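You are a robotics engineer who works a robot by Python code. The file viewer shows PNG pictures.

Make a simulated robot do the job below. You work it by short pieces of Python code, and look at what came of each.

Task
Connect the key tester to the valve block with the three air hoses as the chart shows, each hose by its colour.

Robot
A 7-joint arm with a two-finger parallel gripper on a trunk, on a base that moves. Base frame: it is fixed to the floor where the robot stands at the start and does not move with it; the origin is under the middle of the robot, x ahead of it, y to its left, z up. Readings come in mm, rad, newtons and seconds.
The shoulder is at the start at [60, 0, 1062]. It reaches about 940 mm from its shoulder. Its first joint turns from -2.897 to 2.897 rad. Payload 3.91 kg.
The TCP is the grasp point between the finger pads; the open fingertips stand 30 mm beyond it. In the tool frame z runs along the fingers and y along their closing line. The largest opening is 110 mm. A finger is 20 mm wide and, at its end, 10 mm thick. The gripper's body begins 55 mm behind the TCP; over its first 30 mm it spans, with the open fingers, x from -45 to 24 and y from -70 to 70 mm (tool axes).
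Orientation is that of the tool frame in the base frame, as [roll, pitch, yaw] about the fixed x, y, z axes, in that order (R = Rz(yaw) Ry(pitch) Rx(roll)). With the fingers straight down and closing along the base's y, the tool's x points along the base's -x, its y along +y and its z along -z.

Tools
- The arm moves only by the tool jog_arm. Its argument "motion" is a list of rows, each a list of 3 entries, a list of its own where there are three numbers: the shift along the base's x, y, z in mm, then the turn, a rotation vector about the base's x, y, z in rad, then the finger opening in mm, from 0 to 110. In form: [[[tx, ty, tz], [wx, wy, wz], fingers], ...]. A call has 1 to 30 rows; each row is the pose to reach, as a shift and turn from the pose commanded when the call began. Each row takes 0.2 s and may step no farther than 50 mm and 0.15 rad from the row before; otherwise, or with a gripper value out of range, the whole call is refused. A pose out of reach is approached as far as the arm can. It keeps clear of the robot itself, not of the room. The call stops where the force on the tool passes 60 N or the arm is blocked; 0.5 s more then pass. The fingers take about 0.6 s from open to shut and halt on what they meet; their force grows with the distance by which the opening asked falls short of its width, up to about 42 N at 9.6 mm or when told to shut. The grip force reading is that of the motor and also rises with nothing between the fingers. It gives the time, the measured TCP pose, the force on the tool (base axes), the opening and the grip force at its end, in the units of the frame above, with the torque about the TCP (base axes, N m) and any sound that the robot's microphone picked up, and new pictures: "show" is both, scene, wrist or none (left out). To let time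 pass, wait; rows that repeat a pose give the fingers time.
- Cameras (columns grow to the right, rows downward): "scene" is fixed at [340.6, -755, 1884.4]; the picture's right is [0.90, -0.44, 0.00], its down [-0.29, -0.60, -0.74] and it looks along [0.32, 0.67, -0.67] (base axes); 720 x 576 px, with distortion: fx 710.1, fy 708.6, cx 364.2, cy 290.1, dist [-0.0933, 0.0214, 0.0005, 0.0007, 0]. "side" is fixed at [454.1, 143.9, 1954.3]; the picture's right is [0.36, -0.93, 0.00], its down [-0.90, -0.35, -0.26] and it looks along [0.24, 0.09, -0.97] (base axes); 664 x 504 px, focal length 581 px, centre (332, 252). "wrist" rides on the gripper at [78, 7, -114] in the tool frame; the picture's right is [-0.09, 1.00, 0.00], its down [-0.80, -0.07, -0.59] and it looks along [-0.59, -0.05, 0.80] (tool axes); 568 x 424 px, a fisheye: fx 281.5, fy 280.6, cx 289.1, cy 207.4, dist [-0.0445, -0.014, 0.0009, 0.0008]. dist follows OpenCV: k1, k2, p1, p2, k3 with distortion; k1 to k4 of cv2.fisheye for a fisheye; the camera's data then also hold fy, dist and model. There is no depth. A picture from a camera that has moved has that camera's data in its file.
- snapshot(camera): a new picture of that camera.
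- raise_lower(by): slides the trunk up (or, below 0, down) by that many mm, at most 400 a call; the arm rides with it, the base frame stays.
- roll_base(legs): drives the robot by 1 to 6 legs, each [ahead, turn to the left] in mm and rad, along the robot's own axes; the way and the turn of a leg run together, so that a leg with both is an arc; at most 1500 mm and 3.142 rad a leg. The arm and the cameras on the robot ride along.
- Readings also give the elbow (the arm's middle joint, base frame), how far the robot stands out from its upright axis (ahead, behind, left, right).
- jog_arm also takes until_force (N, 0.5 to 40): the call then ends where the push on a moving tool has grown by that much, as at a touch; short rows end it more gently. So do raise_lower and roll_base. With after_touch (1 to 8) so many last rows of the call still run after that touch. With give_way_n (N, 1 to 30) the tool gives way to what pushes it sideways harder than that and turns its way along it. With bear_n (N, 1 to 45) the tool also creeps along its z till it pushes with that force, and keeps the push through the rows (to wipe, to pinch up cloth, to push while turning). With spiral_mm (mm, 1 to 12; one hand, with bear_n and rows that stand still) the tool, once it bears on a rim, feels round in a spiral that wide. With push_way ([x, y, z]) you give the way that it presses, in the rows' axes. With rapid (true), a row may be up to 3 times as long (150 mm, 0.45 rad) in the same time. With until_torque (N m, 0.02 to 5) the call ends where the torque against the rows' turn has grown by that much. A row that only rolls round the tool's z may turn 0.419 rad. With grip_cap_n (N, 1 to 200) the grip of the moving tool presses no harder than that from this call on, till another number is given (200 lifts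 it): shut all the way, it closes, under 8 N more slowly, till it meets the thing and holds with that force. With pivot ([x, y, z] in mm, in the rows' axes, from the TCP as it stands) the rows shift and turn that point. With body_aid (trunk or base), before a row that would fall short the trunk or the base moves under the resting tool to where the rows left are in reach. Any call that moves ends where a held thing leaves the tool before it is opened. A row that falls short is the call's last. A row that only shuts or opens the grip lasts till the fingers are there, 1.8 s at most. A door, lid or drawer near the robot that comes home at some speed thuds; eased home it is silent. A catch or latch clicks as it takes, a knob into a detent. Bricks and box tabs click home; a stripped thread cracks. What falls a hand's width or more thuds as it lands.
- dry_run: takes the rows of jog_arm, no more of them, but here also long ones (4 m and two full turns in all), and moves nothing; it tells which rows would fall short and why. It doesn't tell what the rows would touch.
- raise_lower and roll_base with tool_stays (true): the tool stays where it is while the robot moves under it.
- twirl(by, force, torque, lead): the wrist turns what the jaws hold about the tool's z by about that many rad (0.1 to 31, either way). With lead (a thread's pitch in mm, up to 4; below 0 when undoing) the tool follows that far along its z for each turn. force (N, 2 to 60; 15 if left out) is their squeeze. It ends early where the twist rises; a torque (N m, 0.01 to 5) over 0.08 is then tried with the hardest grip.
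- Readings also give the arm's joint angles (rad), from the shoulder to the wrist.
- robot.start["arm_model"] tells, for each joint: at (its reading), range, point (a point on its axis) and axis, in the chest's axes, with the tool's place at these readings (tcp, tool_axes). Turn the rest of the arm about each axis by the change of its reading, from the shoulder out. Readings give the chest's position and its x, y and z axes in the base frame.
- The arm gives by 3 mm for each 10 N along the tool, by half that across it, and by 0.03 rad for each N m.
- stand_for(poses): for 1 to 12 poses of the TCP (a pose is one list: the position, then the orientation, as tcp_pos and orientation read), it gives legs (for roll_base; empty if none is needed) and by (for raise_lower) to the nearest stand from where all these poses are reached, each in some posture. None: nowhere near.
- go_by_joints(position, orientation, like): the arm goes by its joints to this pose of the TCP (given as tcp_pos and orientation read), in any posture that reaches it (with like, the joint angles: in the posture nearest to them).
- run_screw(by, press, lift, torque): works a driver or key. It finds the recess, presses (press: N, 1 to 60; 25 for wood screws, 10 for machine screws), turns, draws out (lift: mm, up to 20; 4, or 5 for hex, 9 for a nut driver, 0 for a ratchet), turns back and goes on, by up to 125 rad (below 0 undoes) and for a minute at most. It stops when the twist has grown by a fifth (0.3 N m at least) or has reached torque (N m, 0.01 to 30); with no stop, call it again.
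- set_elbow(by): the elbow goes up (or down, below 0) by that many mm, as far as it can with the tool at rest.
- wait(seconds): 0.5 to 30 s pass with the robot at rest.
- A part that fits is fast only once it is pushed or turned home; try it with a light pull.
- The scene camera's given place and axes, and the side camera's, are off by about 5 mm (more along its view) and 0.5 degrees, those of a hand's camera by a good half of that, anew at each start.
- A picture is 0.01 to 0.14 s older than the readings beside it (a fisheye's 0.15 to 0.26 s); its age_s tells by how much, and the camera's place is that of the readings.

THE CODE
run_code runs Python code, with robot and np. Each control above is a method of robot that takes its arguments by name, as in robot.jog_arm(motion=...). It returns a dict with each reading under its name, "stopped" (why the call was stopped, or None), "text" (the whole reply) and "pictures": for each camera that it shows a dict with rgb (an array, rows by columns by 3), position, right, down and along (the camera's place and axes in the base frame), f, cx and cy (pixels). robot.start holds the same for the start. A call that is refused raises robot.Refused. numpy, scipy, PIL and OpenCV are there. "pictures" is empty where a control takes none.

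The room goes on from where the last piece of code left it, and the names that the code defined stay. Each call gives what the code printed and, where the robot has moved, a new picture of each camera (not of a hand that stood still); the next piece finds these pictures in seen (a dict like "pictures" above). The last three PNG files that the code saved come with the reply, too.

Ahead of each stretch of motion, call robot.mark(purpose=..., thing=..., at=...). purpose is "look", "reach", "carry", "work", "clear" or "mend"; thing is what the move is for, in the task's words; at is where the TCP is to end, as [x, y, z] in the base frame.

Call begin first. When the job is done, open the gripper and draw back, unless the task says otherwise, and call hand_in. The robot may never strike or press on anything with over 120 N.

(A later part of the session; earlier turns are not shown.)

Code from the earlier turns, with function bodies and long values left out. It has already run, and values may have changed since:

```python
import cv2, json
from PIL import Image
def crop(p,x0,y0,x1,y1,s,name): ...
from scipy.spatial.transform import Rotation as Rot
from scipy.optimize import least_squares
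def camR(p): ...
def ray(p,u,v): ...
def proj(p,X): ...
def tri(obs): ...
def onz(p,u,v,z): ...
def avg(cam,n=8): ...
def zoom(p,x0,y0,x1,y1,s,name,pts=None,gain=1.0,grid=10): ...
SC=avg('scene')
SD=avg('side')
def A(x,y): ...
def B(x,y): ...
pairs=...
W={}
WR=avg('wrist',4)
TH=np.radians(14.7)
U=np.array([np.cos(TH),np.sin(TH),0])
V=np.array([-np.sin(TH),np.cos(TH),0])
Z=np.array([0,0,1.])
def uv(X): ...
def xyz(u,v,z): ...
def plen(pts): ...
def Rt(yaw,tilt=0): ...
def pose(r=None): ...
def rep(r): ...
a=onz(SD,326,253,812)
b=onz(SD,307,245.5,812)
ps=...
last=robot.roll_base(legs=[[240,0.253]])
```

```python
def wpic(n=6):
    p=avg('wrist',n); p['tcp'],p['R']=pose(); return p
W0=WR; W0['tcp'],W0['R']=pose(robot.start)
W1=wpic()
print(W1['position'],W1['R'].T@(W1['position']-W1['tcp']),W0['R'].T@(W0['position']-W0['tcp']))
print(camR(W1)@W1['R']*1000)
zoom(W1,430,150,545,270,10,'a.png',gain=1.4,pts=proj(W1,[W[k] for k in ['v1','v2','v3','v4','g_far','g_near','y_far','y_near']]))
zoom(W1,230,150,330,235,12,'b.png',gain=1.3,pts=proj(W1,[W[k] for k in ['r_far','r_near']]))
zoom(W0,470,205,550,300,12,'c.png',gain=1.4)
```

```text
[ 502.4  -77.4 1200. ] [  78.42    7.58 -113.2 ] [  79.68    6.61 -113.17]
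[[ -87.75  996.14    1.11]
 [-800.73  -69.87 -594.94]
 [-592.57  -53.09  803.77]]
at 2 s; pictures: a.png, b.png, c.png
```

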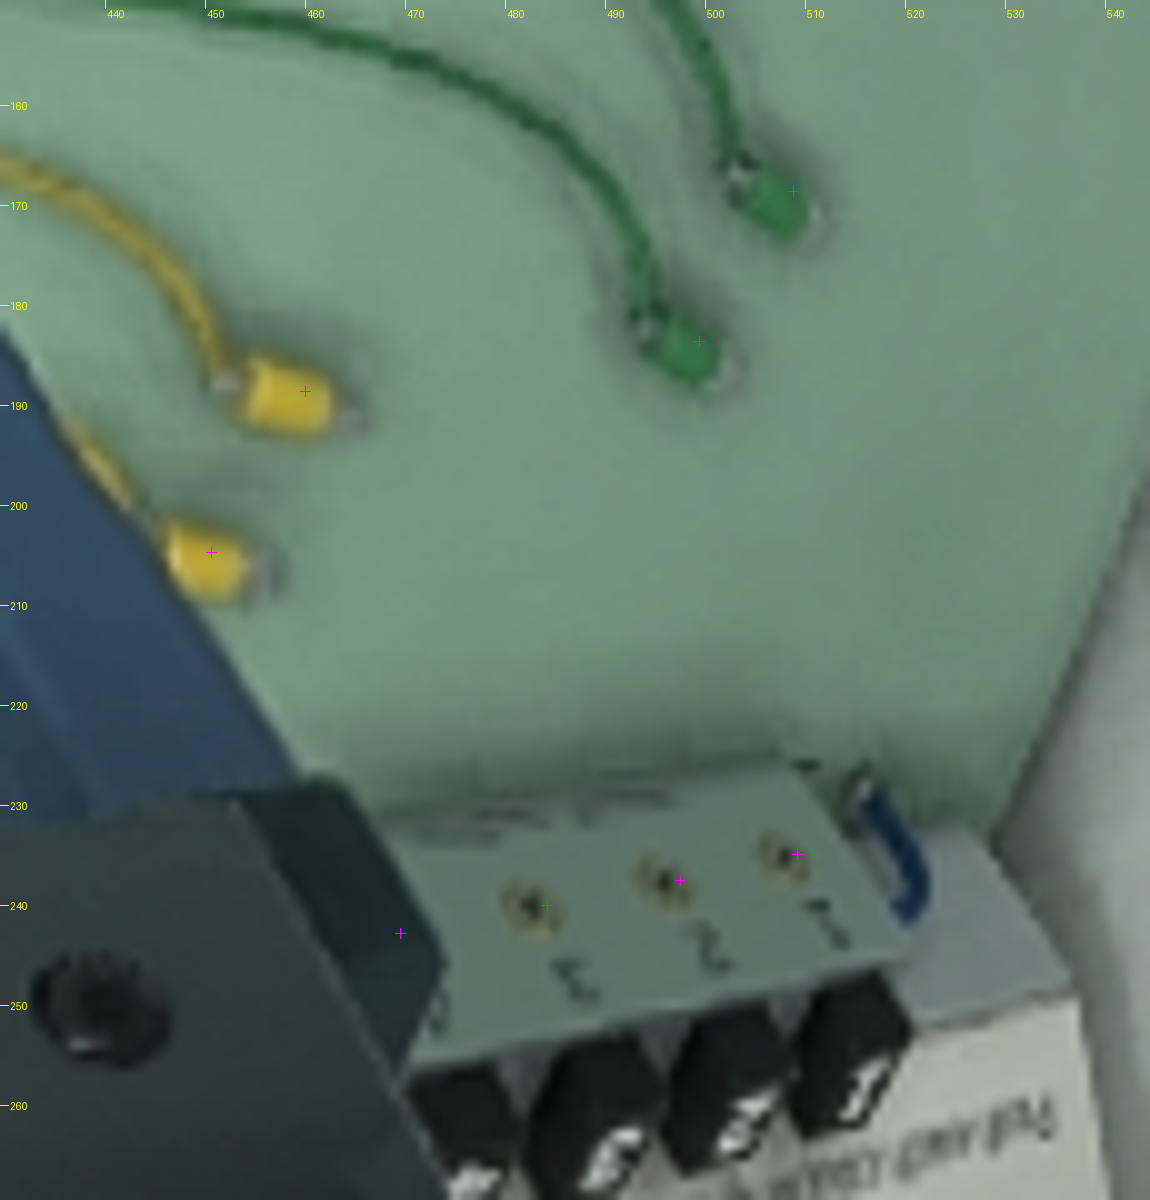

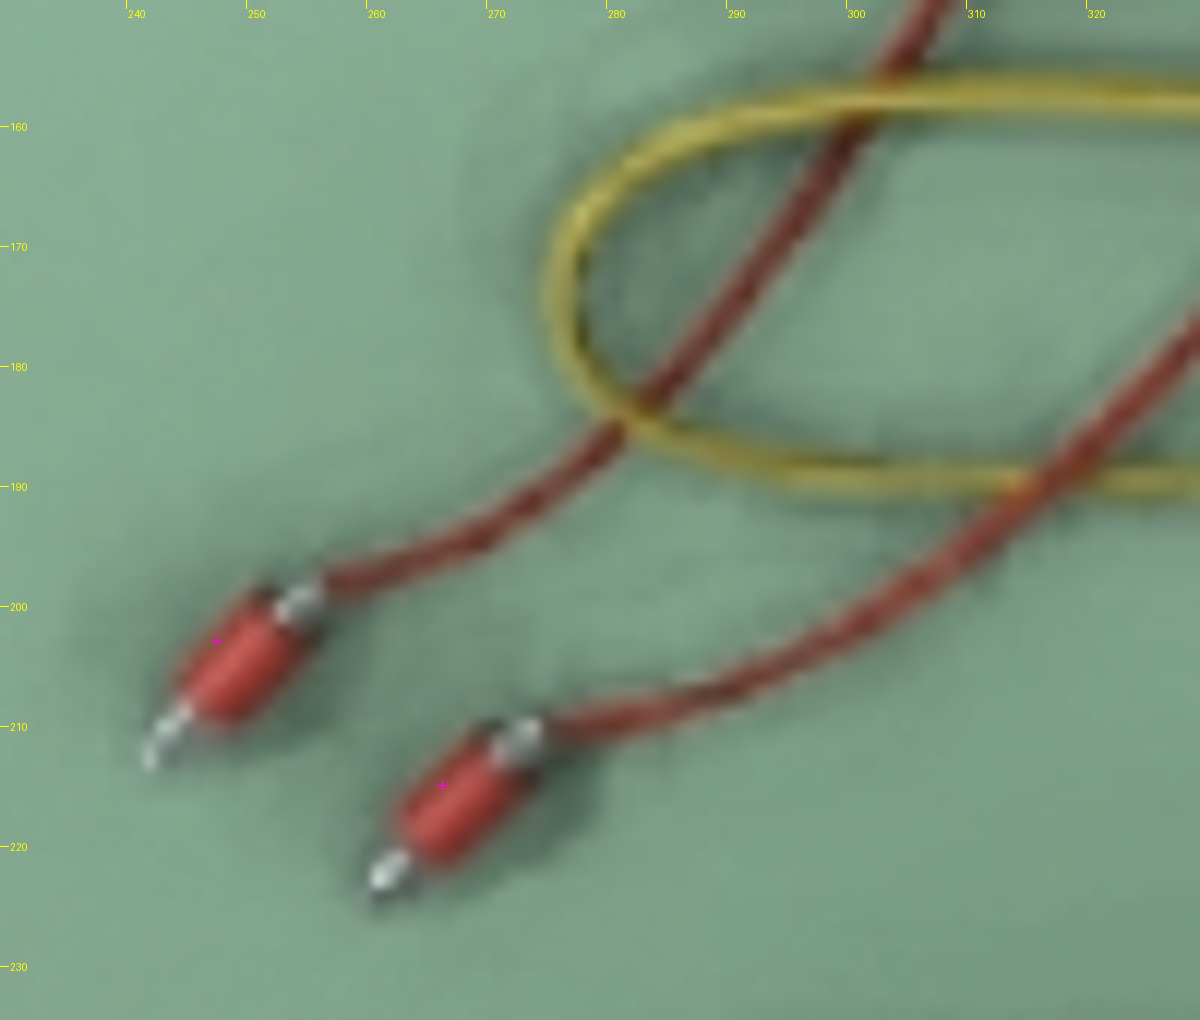

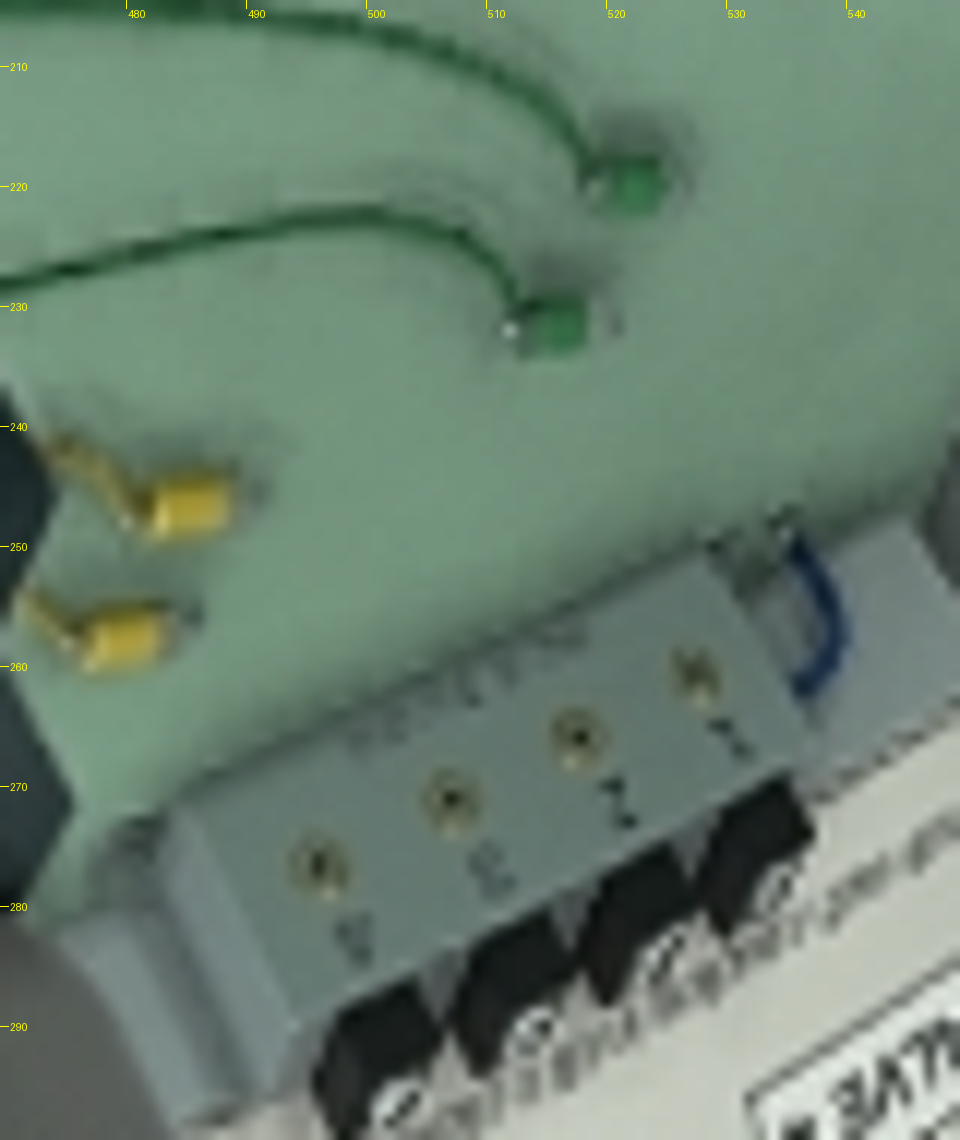

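```python
CAM={'SC':SC,'SD':SD,'W0':W0,'W1':W1}
OBS=[]
for k,(a,b) in pairs.items():
    s=0.4 if k[0] in 'gyr' or k in('pow','vp','vm','v1','v2','v3','v4') else 0.8
    OBS.append((k,'SC',*A(*a)[1:],s)); OBS.append((k,'SD',*B(*b)[1:],s))
def zo(x0,y0,s): return lambda x,y:(x0+x/s-.5,y0+y/s-.5)
f=zo(430,150,10)
for k,q in {'g_near':(774,203),'g_far':(682,352),'y_near':(288,398),'y_far':(205,560),'v1':(784,856),'v2':(665,882),'v3':(532,906)}.items(): OBS.append((k,'W1',*f(*q),.4))
f=zo(230,150,12)
for k,q in {'r_near':(243,665),'r_far':(463,797)}.items(): OBS.append((k,'W1',*f(*q),.4))
f=zo(470,205,12)
for k,q in {'g_near':(634,186),'g_far':(556,326),'y_near':(190,507),'y_far':(124,639),'v1':(695,673),'v2':(579,736),'v3':(452,799),'v4':(320,865),'vTR':(297,1027),'vBR':(190,812)}.items(): OBS.append((k,'W0',*f(*q),.4 if k[:2] not in('vT','vB') else .8))
MNT=np.zeros(6)
def fixc(p,d):
    q=dict(p); M=Rot.from_rotvec(d[3:]).as_matrix()@camR(p).T
    q['position']=np.array(p['position'])+d[:3]; q['right'],q['down'],q['along']=M.T; return q
def fixw(p,m=None,e=np.zeros(6)):
    m=MNT if m is None else m
    return fixc(p,np.r_[p['R']@m[:3]+e[:3],p['R']@m[3:]+e[3:]])
EXTRA=[]
def ba(show=True):
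    global MNT,CF,DSC,DSD
    names=sorted({o[0] for o in OBS}); ws=[c for c in CAM if c[0]=='W']
    for n in names:
        if n not in W: W[n]=tri([(CAM[o[1]],o[2],o[3]) for o in OBS if o[0]==n])[0]
    x0=np.r_[np.zeros(18+6*len(ws)),np.concatenate([W[n] for n in names])]
    by={c:[o for o in OBS if o[1]==c] for c in CAM}
    def un(x):
        C={'SC':fixc(SC,x[:6]*S6),'SD':fixc(SD,x[6:12]*S6)}
        for i,c in enumerate(ws): C[c]=fixw(CAM[c],x[12:18]*SW,x[18+6*i:24+6*i]*SE)
        Pn=dict(zip(names,x[18+6*len(ws):].reshape(-1,3))); return C,Pn
    def res(x):
        C,Pn=un(x); r=[x[:18+6*len(ws)]]
        for c,os_ in by.items():
            if os_: r.append(((np.atleast_2d(proj(C[c],[Pn[o[0]] for o in os_]))-np.array([o[2:4] for o in os_]))/np.array([o[4] for o in os_])[:,None]).ravel())
        for g in EXTRA: r.append(np.atleast_1d(g(Pn,x[12:18]*SW)))
        return np.concatenate(r)
    s=least_squares(res,x0,loss='soft_l1',f_scale=2)
    CF,Pn=un(s.x); W.update(Pn); MNT=s.x[12:18]*SW; DSC=s.x[:6]*S6; DSD=s.x[6:12]*S6
    cov=np.linalg.inv(s.jac.T@s.jac); sd=np.sqrt(np.diag(cov))
    print('cost',round(s.cost,1),'mount',MNT[:3],np.degrees(MNT[3:]),'sd',sd[12:15]*SW[:3],'SC',s.x[:6],'SD',s.x[6:12])
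    for o in OBS:
        e=proj(CF[o[1]],W[o[0]])-o[2:4]
        if np.abs(e).max()>2.5*o[4]: print(' outlier',o[:2],e)
    for i,n in enumerate(names):
        if show is True or n in show: print(n,uv(W[n]),sd[18+6*len(ws)+3*i:][:3])
S6=np.r_[[4,4,4],[.006]*3]; SW=np.r_[[2,2,2],[.004]*3]; SE=np.r_[[.4]*3,[.001]*3]
ba()

def rows_to(way,grip,speed=45,wmax=.14,g0=None,tail=0,ease=True):
    # way: list of (pos,R); smooth curve from the present pose through the way points
    from scipy.interpolate import PchipInterpolator
    p0,R0=pose(); Ps=[p0]+[np.array(w[0],float) for w in way]
    Ws=[np.zeros(3)]+[Rot.from_matrix(w[1]@R0.T).as_rotvec() for w in way]
    Q=np.c_[np.array(Ps)-p0,np.array(Ws)]
    seg=np.maximum(np.linalg.norm(np.diff(Q[:,:3],axis=0),axis=1)/speed,np.linalg.norm(np.diff(Q[:,3:],axis=0),axis=1)/wmax)+1e-6
    s=np.r_[0,np.cumsum(seg)]; F=PchipInterpolator(s,Q)
    g0=grip if g0 is None else g0
    for n in range(max(1,int(np.ceil(s[-1]))),31):
        t=np.arange(1,n+1)/n
        if ease: t=0.5*t+0.5*(3*t**2-2*t**3)
        q=F(t*s[-1]); d=np.diff(np.r_[np.zeros((1,6)),q],axis=0)
        if np.linalg.norm(d[:,:3],axis=1).max()<=min(49,speed*1.1) and np.linalg.norm(d[:,3:],axis=1).max()<=.147: break
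    rows=[[q[i,:3].round(2).tolist(),q[i,3:].round(5).tolist(),float(round(g0+(grip-g0)*min(1,(i+1)/max(1,min(n,5))),1))] for i in range(n)]
    return rows+[rows[-1]]*tail
def go(way,grip,speed=45,g0=None,tail=0,ease=True,**kw):
    global last
    last=robot.jog_arm(motion=rows_to(way,grip,speed,g0=g0,tail=tail,ease=ease),**kw); rep(last); return last
def mark(pu,th,at): robot.mark(purpose=pu,thing=th,at=[float(round(x,1)) for x in at])
yaw=np.radians(88); d=np.array([np.cos(yaw),np.sin(yaw),0])
tg=W['y_far']+[0,0,24+45]
print(robot.dry_run(motion=rows_to([(tg-d*15+[0,0,45],Rt(yaw)),(tg,Rt(yaw))],38,g0=110))['text'])
```

```text
cost 9.9 mount [ 0.04 -0.01 -0.15] [-0.01  0.03  0.2 ] sd [1.84 1.84 1.91] SC [ 0.67 -0.19  0.11 -0.31 -1.23 -0.18] SD [-0.04  0.54 -0.26  0.61  0.03 -0.38]
chartboxB [909.24  -4.   799.15] [3.45 3.32 5.07]
chartboxT [911.05  -0.38 870.67] [3.35 3.21 4.72]
g_far [741.22 216.74 801.75] [2.83 3.   4.02]
g_near [704.28 233.11 802.3 ] [2.78 2.97 3.99]
pow [ 866.84 -119.62  838.03] [2.93 2.7  3.71]
r_far [ 772.46 -268.69  805.59] [2.89 2.54 3.5 ]
r_near [ 742.95 -296.94  807.5 ] [2.86 2.52 3.46]
screwT [ 984.2  -292.27  803.31] [3.82 3.17 4.81]
screwV [886.68 113.9  798.82] [3.47 3.59 5.38]
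tcornerBL [869.22 -81.26 798.08] [3.37 3.13 4.87]
tcornerBR [ 869.04 -279.01  799.49] [3.5  3.   4.66]
tcornerTL [869.85 -80.75 873.27] [3.22 3.01 4.47]
tcornerTR [ 867.16 -277.52  879.29] [3.32 2.88 4.23]
v1 [869.9  291.76 833.33] [3.06 3.44 4.32]
v2 [868.89 245.45 834.67] [3.01 3.28 4.19]
v3 [868.71 199.89 834.49] [2.97 3.14 4.08]
v4 [868.67 154.35 835.2 ] [2.97 3.03 4.08]
vBR [869.49 126.74 801.41] [3.37 3.42 4.93]
vTR [870.59 127.02 874.2 ] [3.2  3.3  4.47]
vm [ 866.98 -239.74  838.68] [3.   2.69 3.65]
vp [ 867.29 -179.6   837.98] [2.96 2.69 3.67]
y_far [783.74  90.58 803.88] [2.8  2.78 3.84]
y_near [745.06 101.73 804.41] [2.74 2.74 3.79]
every row is in reach
at 2 s; pictures: scene, wrist, side
```

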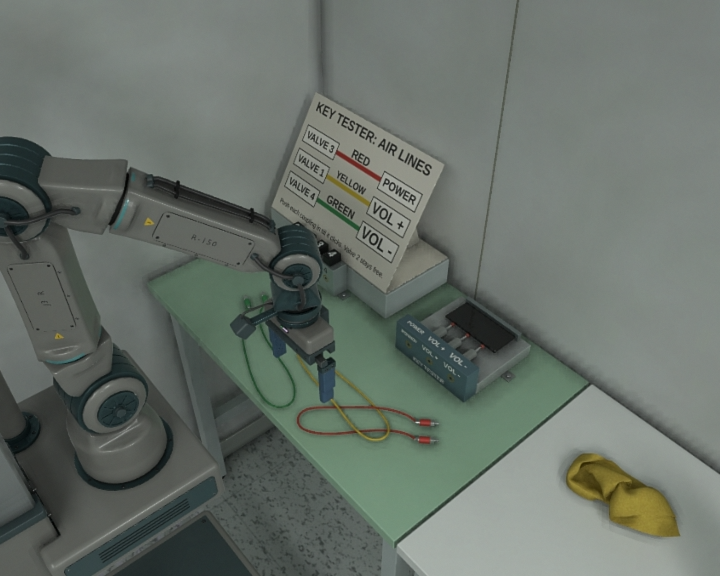

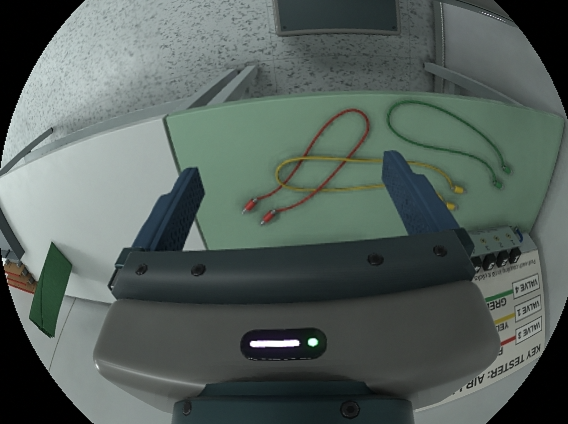

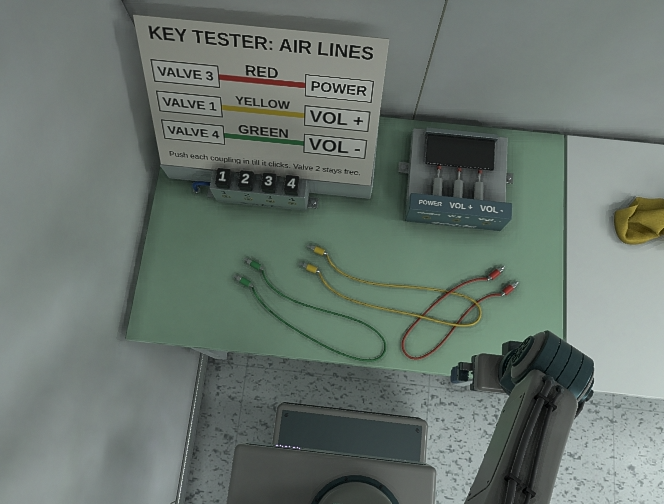

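```python
mark('reach','yellow hose, tester end',W['y_far']+[0,0,24])
tg=W['y_far']+[0,0,24+55]-d*8
go([(tg-d*50-U*35+[0,0,55],Rt(np.radians(75))),(tg,Rt(yaw))],38,g0=110)
W2=wpic()
zoom(W2,150,90,450,270,4,'a.png',gain=1.3,grid=20,pts=proj(fixw(W2),[W[k] for k in W]))
```

```text
t 5.0 stop None | tcp [734.  280.3 882.4] uv [781.1   84.87 882.4 ] yaw 87.87 zax [   -3.7    -3.9 -1000. ] | F(uv) [ 0.51 -0.03 -0.1 ] T [0.0, 0.01, -0.02] grip 38.2 0.2 | {}
at 5 s; pictures: scene, wrist, side, a.png
```

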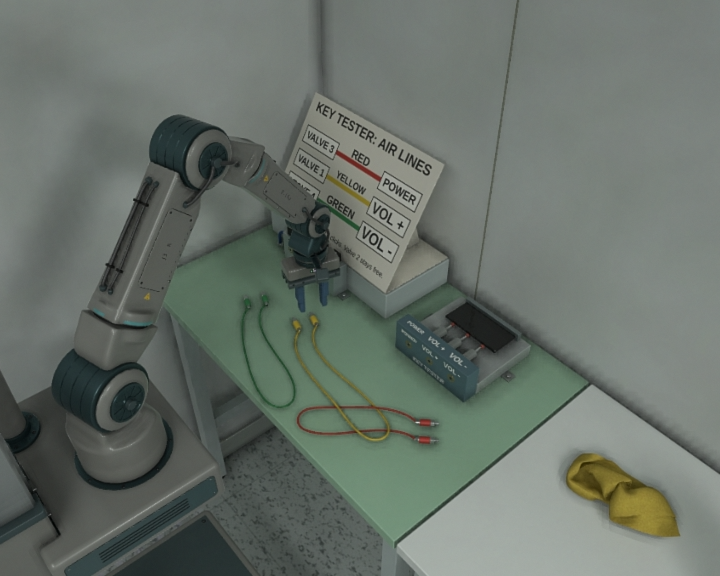

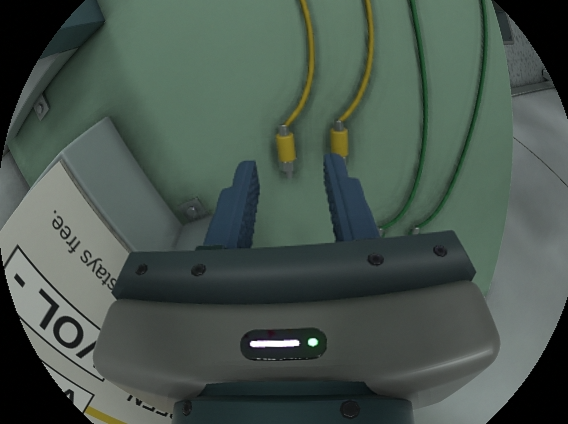

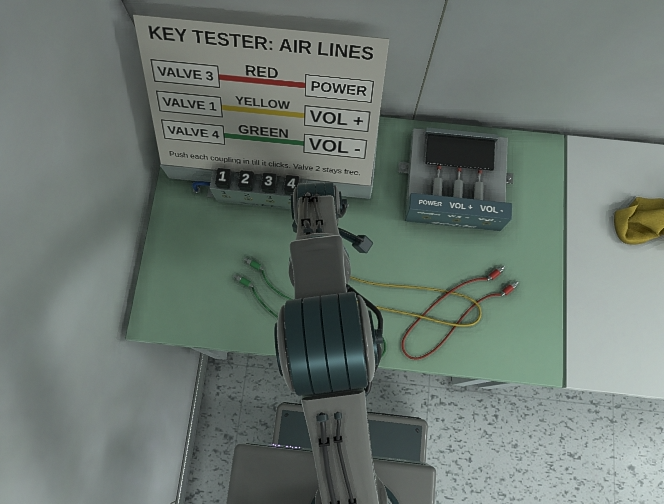

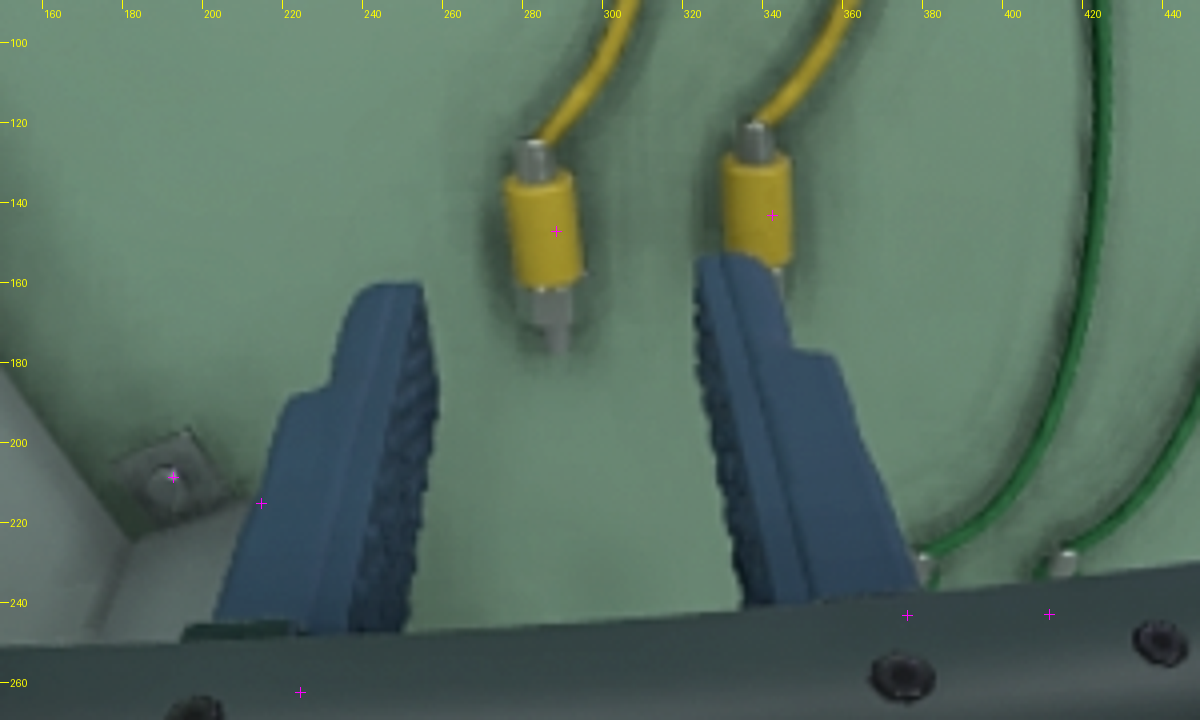

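```python
def tp(p,pts): return (p['R']@np.atleast_2d(pts).T).T+p['tcp']
def fing(w): return [[x,s*w/2,30] for s in(-1,1) for x in(10,-10)]
zoom(W2,230,110,360,205,11,'a.png',gain=1.6,pts=proj(fixw(W2),tp(W2,fing(38.2))))
a=zoom(W1,165,155,225,215,11,None,gain=1.8,pts=proj(fixw(W1),tp(W1,fing(110))));b=zoom(W1,365,140,425,200,11,None,gain=1.8,pts=proj(fixw(W1),tp(W1,fing(110))))
im=Image.new('RGB',(1320,660));im.paste(a,(0,0));im.paste(b,(660,0));im.save('b.png')
zoom(W2,20,80,230,240,6,'c.png',gain=1.6,pts=proj(fixw(W2),[W[k] for k in W]))
print(W2['R'].T@(W2['position']-W2['tcp']))
```

```text
[  78.43    6.51 -112.36]
at 5 s; pictures: a.png, b.png, c.png
```

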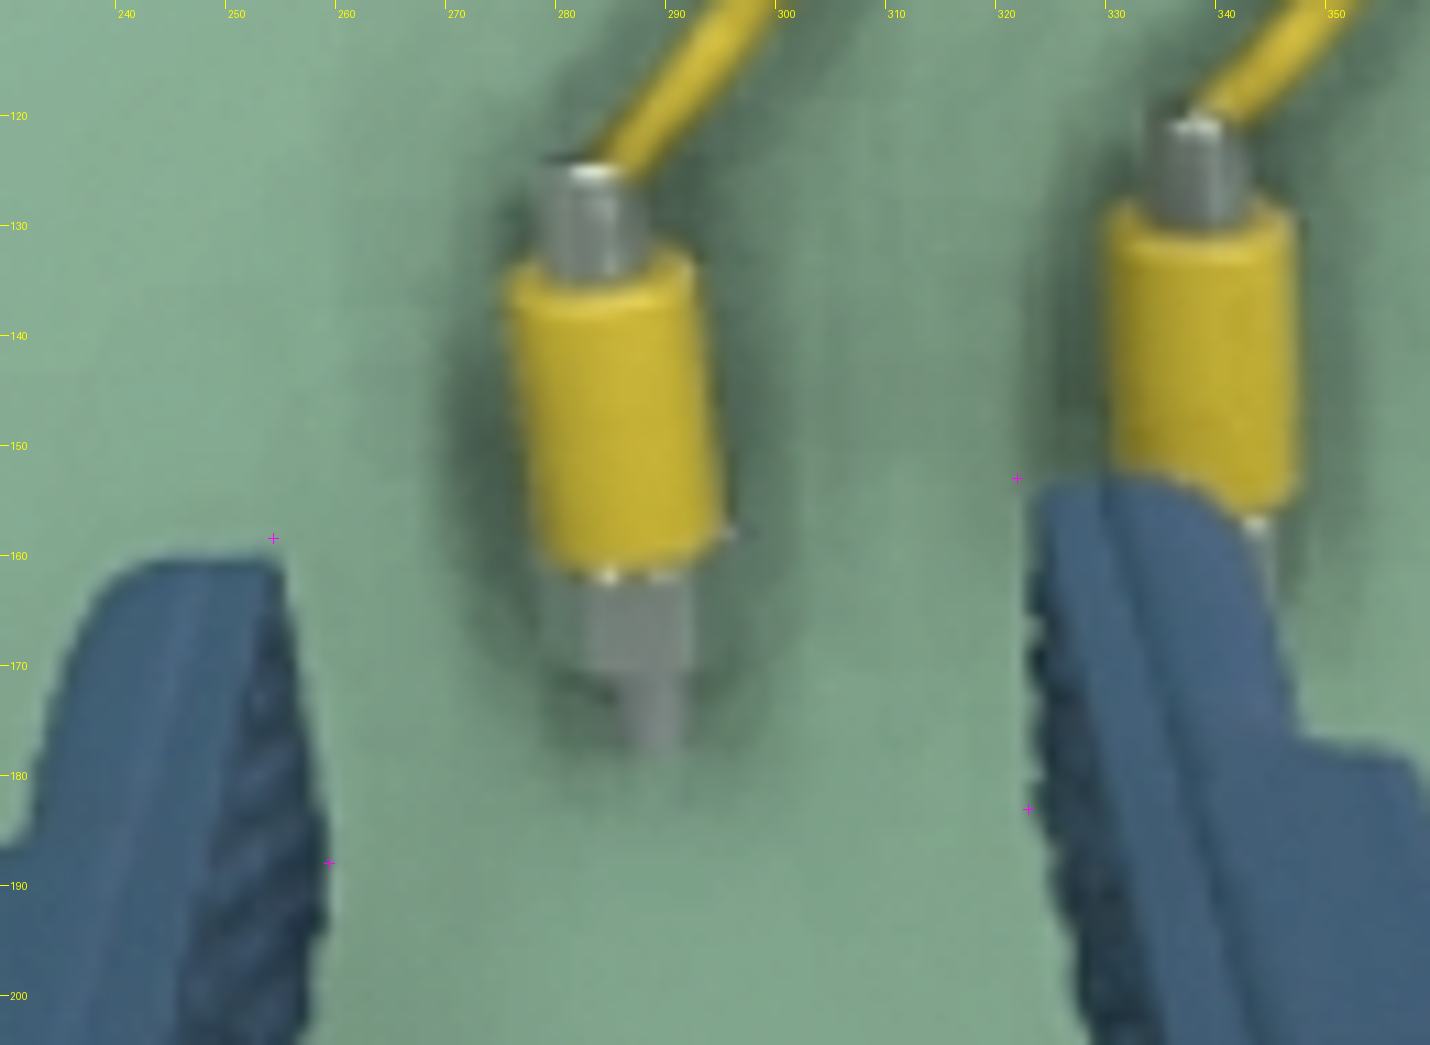

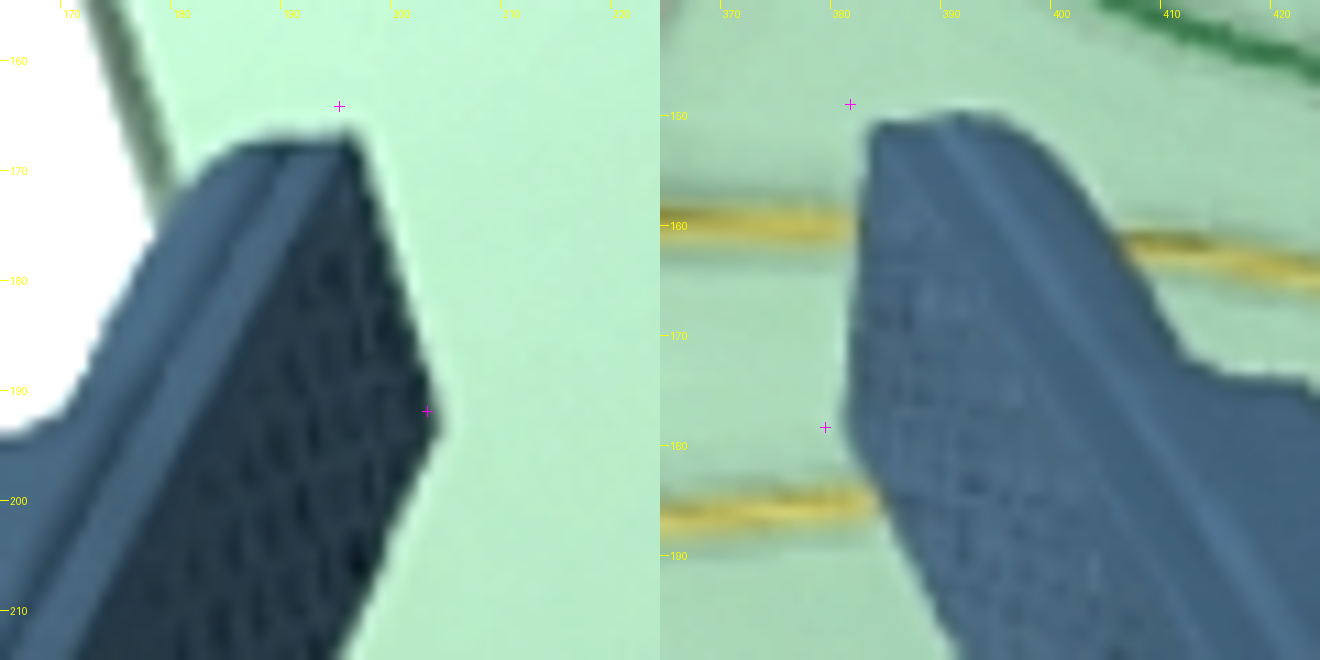

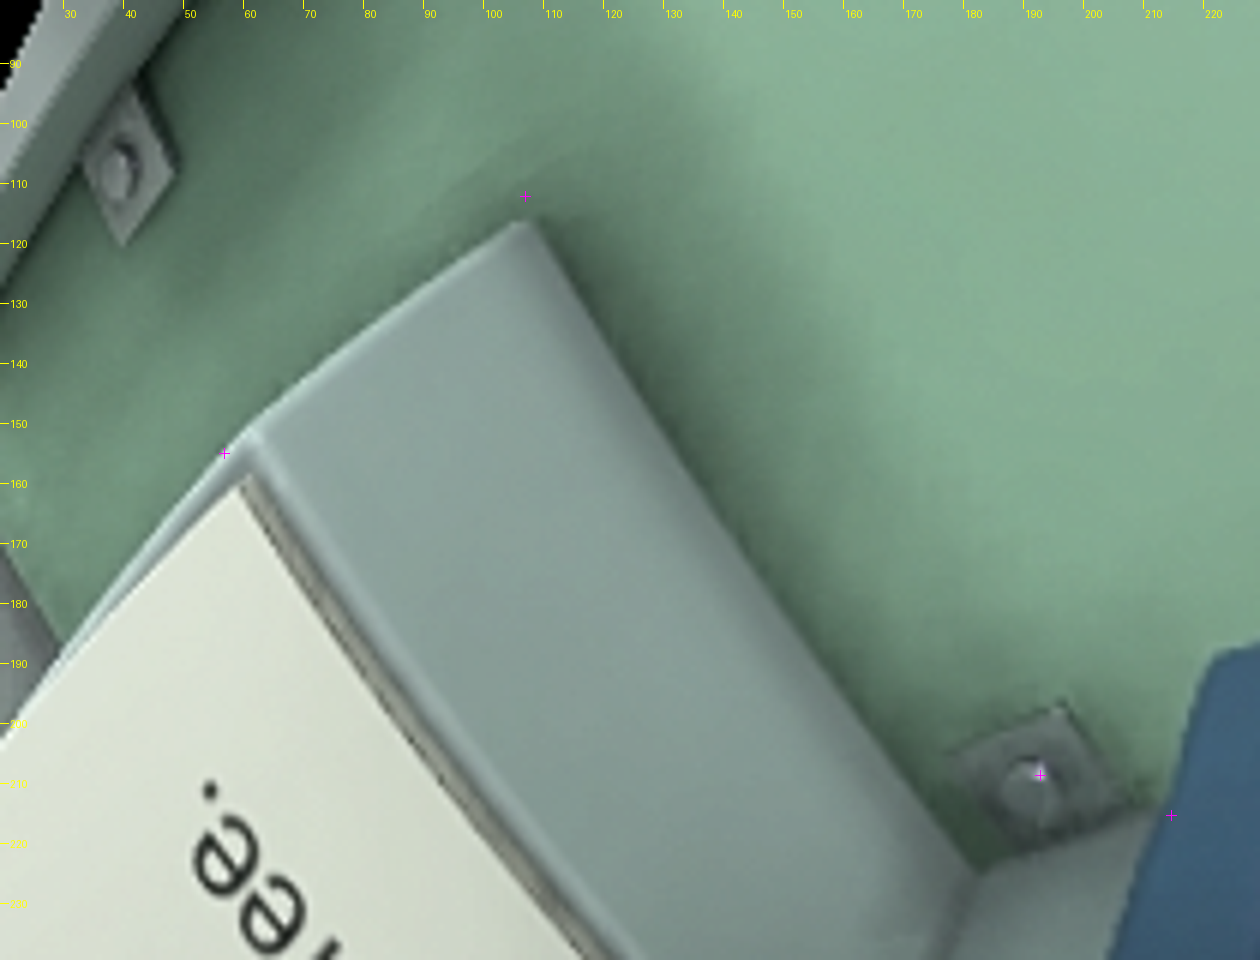

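```python
CAM['W2']=W2
f=zo(230,110,11)
OBS+= [('y_far','W2',*f(615,408),.4),('y_near','W2',*f(1204,352),.6)]
f2=zo(20,80,6)
OBS+= [('screwV','W2',*f2(1033,782),1.),('chartboxB','W2',*f2(526,215),1.5)]
CN=np.array([78.4,6.9,-113.6]); Mn=camR(W1)@W1['R']
def toolcam(m=None):
    m=MNT if m is None else m
    p=dict(W1); p['position']=CN; p['right'],p['down'],p['along']=Mn; return fixc(p,m)
fa=zo(165,155,11);fb=zo(365,140,11)
FO=[((10,-19.1,30),f(279,558)),((-10,-19.1,30),f(332,872)),((10,19.1,30),f(1030,484)),((-10,19.1,30),f(1034,815)),
    ((10,-55,30),fa(356,128)),((-10,-55,30),fa(445,428)),((10,55,30),fb(869-660,122)),((-10,55,30),fb(842-660,440))]
EXTRA[:]=[lambda Pn,m:((proj(toolcam(m),[o[0] for o in FO])-np.array([o[1] for o in FO]))/1.0).ravel(),
 lambda Pn,m:np.array([(Pn[a][2]-Pn['y_far'][2])/.5 for a in['y_near','g_far','g_near','r_far','r_near']]),
 lambda Pn,m:np.array([(Pn[a][2]-Pn['v1'][2])/.2 for a in['v2','v3','v4']]+[(Pn[a][2]-Pn['pow'][2])/.2 for a in['vp','vm']])]
ba()
print(proj(toolcam(),[o[0] for o in FO])-np.array([o[1] for o in FO]))
c=CF['W2'];zc=W['y_far'][2]
for n,q in {'tail':(590,168),'back':(600,272),'front':(630,545),'hexend':(640,668),'tip':(657,760),'L':(519,418),'R':(711,398)}.items():
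    X=onz(c,*f(*q),zc); print(n,X,Rt(yaw).T@(X-W['y_far']))
```

```text
cost 18.1 mount [0.82 0.25 1.12] [-0.    0.    0.48] sd [0.61 0.38 0.72] SC [ 0.66 -1.48  0.27 -0.11 -1.02 -0.54] SD [ 0.21  0.37 -0.91  0.57 -0.15 -0.55]
chartboxB [912.74  -4.39 794.45] [2.   1.58 3.1 ]
chartboxT [913.3   -2.32 867.85] [2.07 2.09 3.77]
g_far [742.4  214.33 801.51] [0.87 1.4  1.93]
g_near [705.73 231.04 801.61] [0.87 1.4  1.92]
pow [ 869.11 -121.64  834.47] [1.28 1.15 2.14]
r_far [ 774.21 -270.91  801.64] [1.39 0.87 1.92]
r_near [ 745.23 -299.28  801.9 ] [1.41 0.87 1.92]
screwT [ 986.96 -294.98  798.8 ] [2.65 1.83 3.81]
screwV [888.21 112.6  797.89] [1.94 2.34 3.64]
tcornerBL [871.42 -83.23 794.73] [2.06 1.92 3.91]
tcornerBR [ 871.35 -281.44  795.14] [2.34 1.68 3.72]
tcornerTL [872.07 -82.72 870.09] [1.96 1.84 3.57]
tcornerTR [ 869.5  -279.95  875.17] [2.2  1.61 3.34]
v1 [871.34 289.09 832.99] [1.12 1.83 2.17]
v2 [870.97 243.5  833.  ] [1.08 1.71 2.17]
v3 [870.59 197.84 832.99] [1.05 1.61 2.17]
v4 [870.83 152.49 833.  ] [1.07 1.52 2.17]
vBR [871.44 124.76 799.53] [1.91 2.24 3.69]
vTR [872.51 125.   872.43] [1.77 2.13 3.17]
vm [ 869.35 -242.04  834.48] [1.51 1.13 2.14]
vp [ 869.46 -181.79  834.47] [1.39 1.13 2.14]
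y_far [785.68  88.94 801.7 ] [0.6  0.95 1.88]
y_near [747.03 100.01 801.82] [0.63 0.97 1.87]
[[ 0.18 -0.9 ]
 [ 0.58 -0.14]
 [-0.69  0.07]
 [ 0.14 -0.04]
 [-0.3   0.04]
 [-0.25  0.37]
 [-0.04 -0.28]
 [ 0.12  0.16]]
tail [736.65 267.89 801.7 ] [17.52  0.13  0.  ]
back [737.04 275.35 801.7 ] [10.06  0.01  0.  ]
front [737.84 295.89 801.7 ] [-10.5   -0.07   0.  ]
hexend [738.46 305.65 801.7 ] [-20.28  -0.36   0.  ]
tip [738.26 313.32 801.7 ] [-27.93   0.11   0.  ]
L [743.96 285.24 801.7 ] [-0.07 -6.56  0.  ]
R [730.91 285.52 801.7 ] [0.11 6.48 0.  ]
at 5 s; pictures: none, as the robot has not moved
```

```python
tg=W['y_far'].copy(); tg[2]=828.0
rows=rows_to([(tg+[0,0,22],Rt(yaw)),(tg,Rt(yaw))],30,speed=16,g0=38)
last=robot.jog_arm(motion=rows); rep(last)
W3=wpic()
zoom(W3,230,135,350,230,11,'a.png',gain=1.8,pts=proj(fixw(W3),[W['y_far'],W['y_near']]))
print(W3['R'].T@(W3['position']-W3['tcp']))
```

```text
t 6.1 stop None | tcp [737.9 285.  830. ] uv [786.07  88.42 830.  ] yaw 87.93 zax [    1.7     3.9 -1000. ] | F(uv) [-1.82 -0.25  5.8 ] T [-0.06, 0.15, 0.04] grip 30.8 0.6 | {}
[  79.15    6.84 -113.03]
at 6 s; pictures: scene, wrist, side, a.png
```

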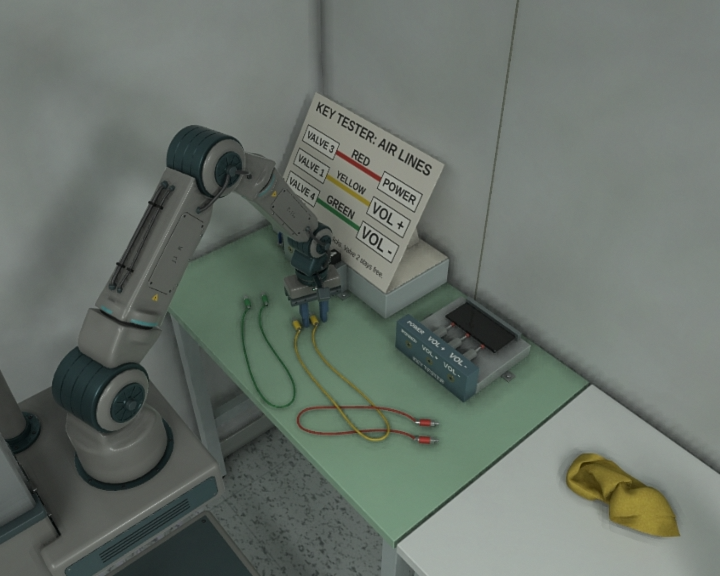

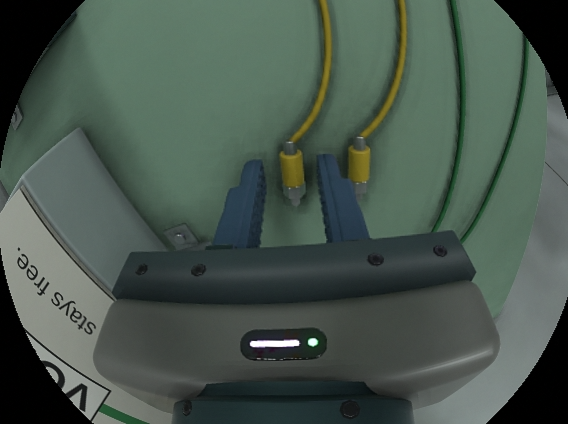

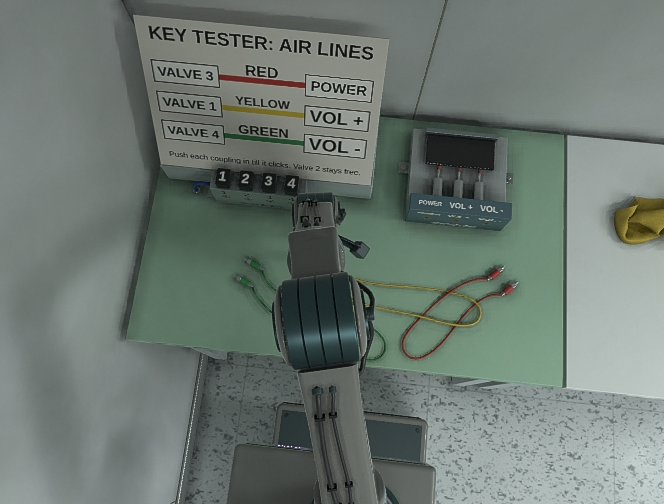

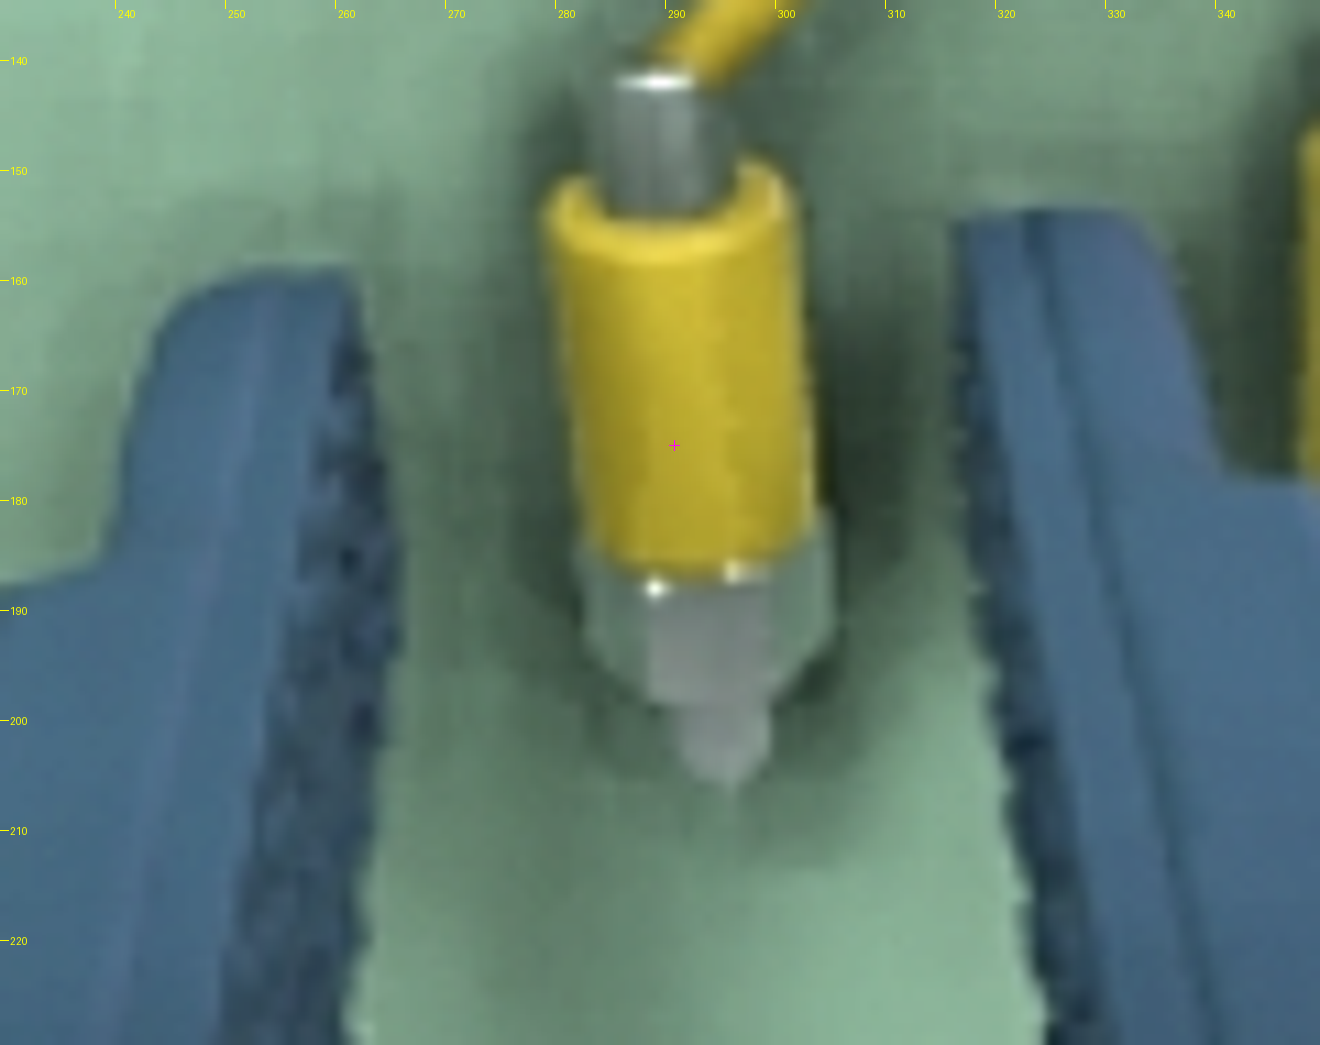

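```python
CAM['W3']=W3
f=zo(230,135,11)
OBS+= [('y_far','W3',*f(686,372),.4)]
f0=zo(20,80,6)
EXTRA.append(lambda Pn,m:np.array([(Pn['y_far'][2]-806.5)/.5]))
ba()
c=CF['W3'];zc=806.5
for n,q in {'tail':(657,75),'back':(668,207),'front':(704,530),'hexend':(713,625),'tip':(730,790),'L':(561,375),'R':(808,360)}.items():
    X=onz(c,*f(*q),zc); print(n,X,Rt(yaw).T@(X-W['y_far']), W3['R'].T@(X-W3['tcp']))
```

```text
cost 36.8 mount [1.35 0.42 0.31] [-0.04 -0.05  0.66] sd [0.52 0.4  0.72] SC [ 0.73 -0.43 -0.17 -0.13 -0.79 -0.96] SD [ 0.4   0.2  -1.7   0.45 -0.12 -1.02]
chartboxB [910.49  -6.26 796.9 ] [1.92 1.68 2.99]
chartboxT [910.7   -4.93 871.38] [1.98 2.02 3.38]
g_far [741.34 210.75 805.74] [0.84 1.21 0.75]
g_near [704.95 227.46 805.83] [0.83 1.22 0.74]
pow [ 866.47 -123.39  838.19] [1.11 1.15 1.34]
r_far [ 771.63 -271.38  805.83] [1.23 0.9  0.75]
r_near [ 742.76 -299.46  806.08] [1.25 0.89 0.74]
screwT [ 983.11 -296.03  802.64] [2.43 1.85 3.38]
screwV [885.72 109.6  801.21] [1.84 2.25 3.33]
tcornerBL [868.79 -85.24 798.76] [1.95 1.89 3.47]
tcornerBR [ 868.24 -282.25  799.1 ] [2.18 1.7  3.27]
tcornerTL [869.53 -84.71 873.6 ] [1.86 1.81 3.17]
tcornerTR [ 866.5  -280.75  878.6 ] [2.04 1.63 2.93]
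v1 [869.62 284.62 837.07] [1.09 1.5  1.1 ]
v2 [869.14 239.32 837.08] [1.04 1.4  1.11]
v3 [868.63 193.96 837.07] [0.99 1.33 1.1 ]
v4 [868.74 148.92 837.08] [0.99 1.27 1.11]
vBR [869.28 121.37 803.75] [1.85 2.09 3.14]
vTR [870.42 121.63 876.16] [1.72 1.98 2.62]
vm [ 866.39 -243.07  838.2 ] [1.3  1.17 1.34]
vp [ 866.66 -183.18  838.19] [1.2  1.15 1.34]
y_far [783.82  85.74 805.95] [0.45 0.82 0.58]
y_near [745.97  97.25 805.92] [0.59 0.85 0.72]
tail [735.52 264.72 806.5 ] [17.13  0.3  -0.55] [20.44  1.69 23.42]
back [735.94 271.83 806.5 ] [10.01  0.12 -0.55] [13.33  1.52 23.44]
front [736.57 290.57 806.5 ] [-8.74  0.14 -0.55] [-5.43  1.57 23.52]
hexend [736.85 296.52 806.5 ] [-14.69   0.08  -0.55] [-11.38   1.51  23.54]
tip [737.28 307.46 806.5 ] [-25.64   0.03  -0.55] [-22.33   1.47  23.59]
L [742.52 280.45 806.5 ] [ 1.16 -6.15 -0.55] [ 4.47 -4.74 23.49]
R [730.13 281.26 806.5 ] [ 0.79  6.26 -0.55] [ 4.12  7.67 23.47]
at 6 s; pictures: none, as the robot has not moved
```

```python
p,R=pose()
sh=R@np.array([3.6,1.4,0]); sh[2]=3.0
last=robot.jog_arm(motion=[[sh.round(2).tolist(),[0,0,0],24],[sh.round(2).tolist(),[0,0,0],0]]); rep(last)
W4=wpic()
def model(c,R):
    # outline points of a coupling with centre c; R's columns as the tool's (x toward the tail)
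    pts=[]
    for x,r in [(17,3.7),(9.5,6.5),(-9.5,6.5),(-15.5,7.5),(-23,2.4)]:
        for s in(-1,1): pts.append([x,s*r,0])
    pts.append([-25.6,0,0])
    return (R@np.array(pts).T).T+c
zoom(W4,250,135,330,225,11,'a.png',gain=1.8,pts=proj(toolcam(),model(np.array([0,0,24.7]),np.eye(3))))
```

```text
t 7.0 stop None | tcp [738.  281.1 830.9] uv [785.17  84.63 830.9 ] yaw 87.93 zax [    1.7     1.9 -1000. ] | F(uv) [0.64 0.87 0.7 ] T [-0.03, 0.0, -0.01] grip 11.0 41.8 | {}
at 7 s; pictures: scene, wrist, side, a.png
```

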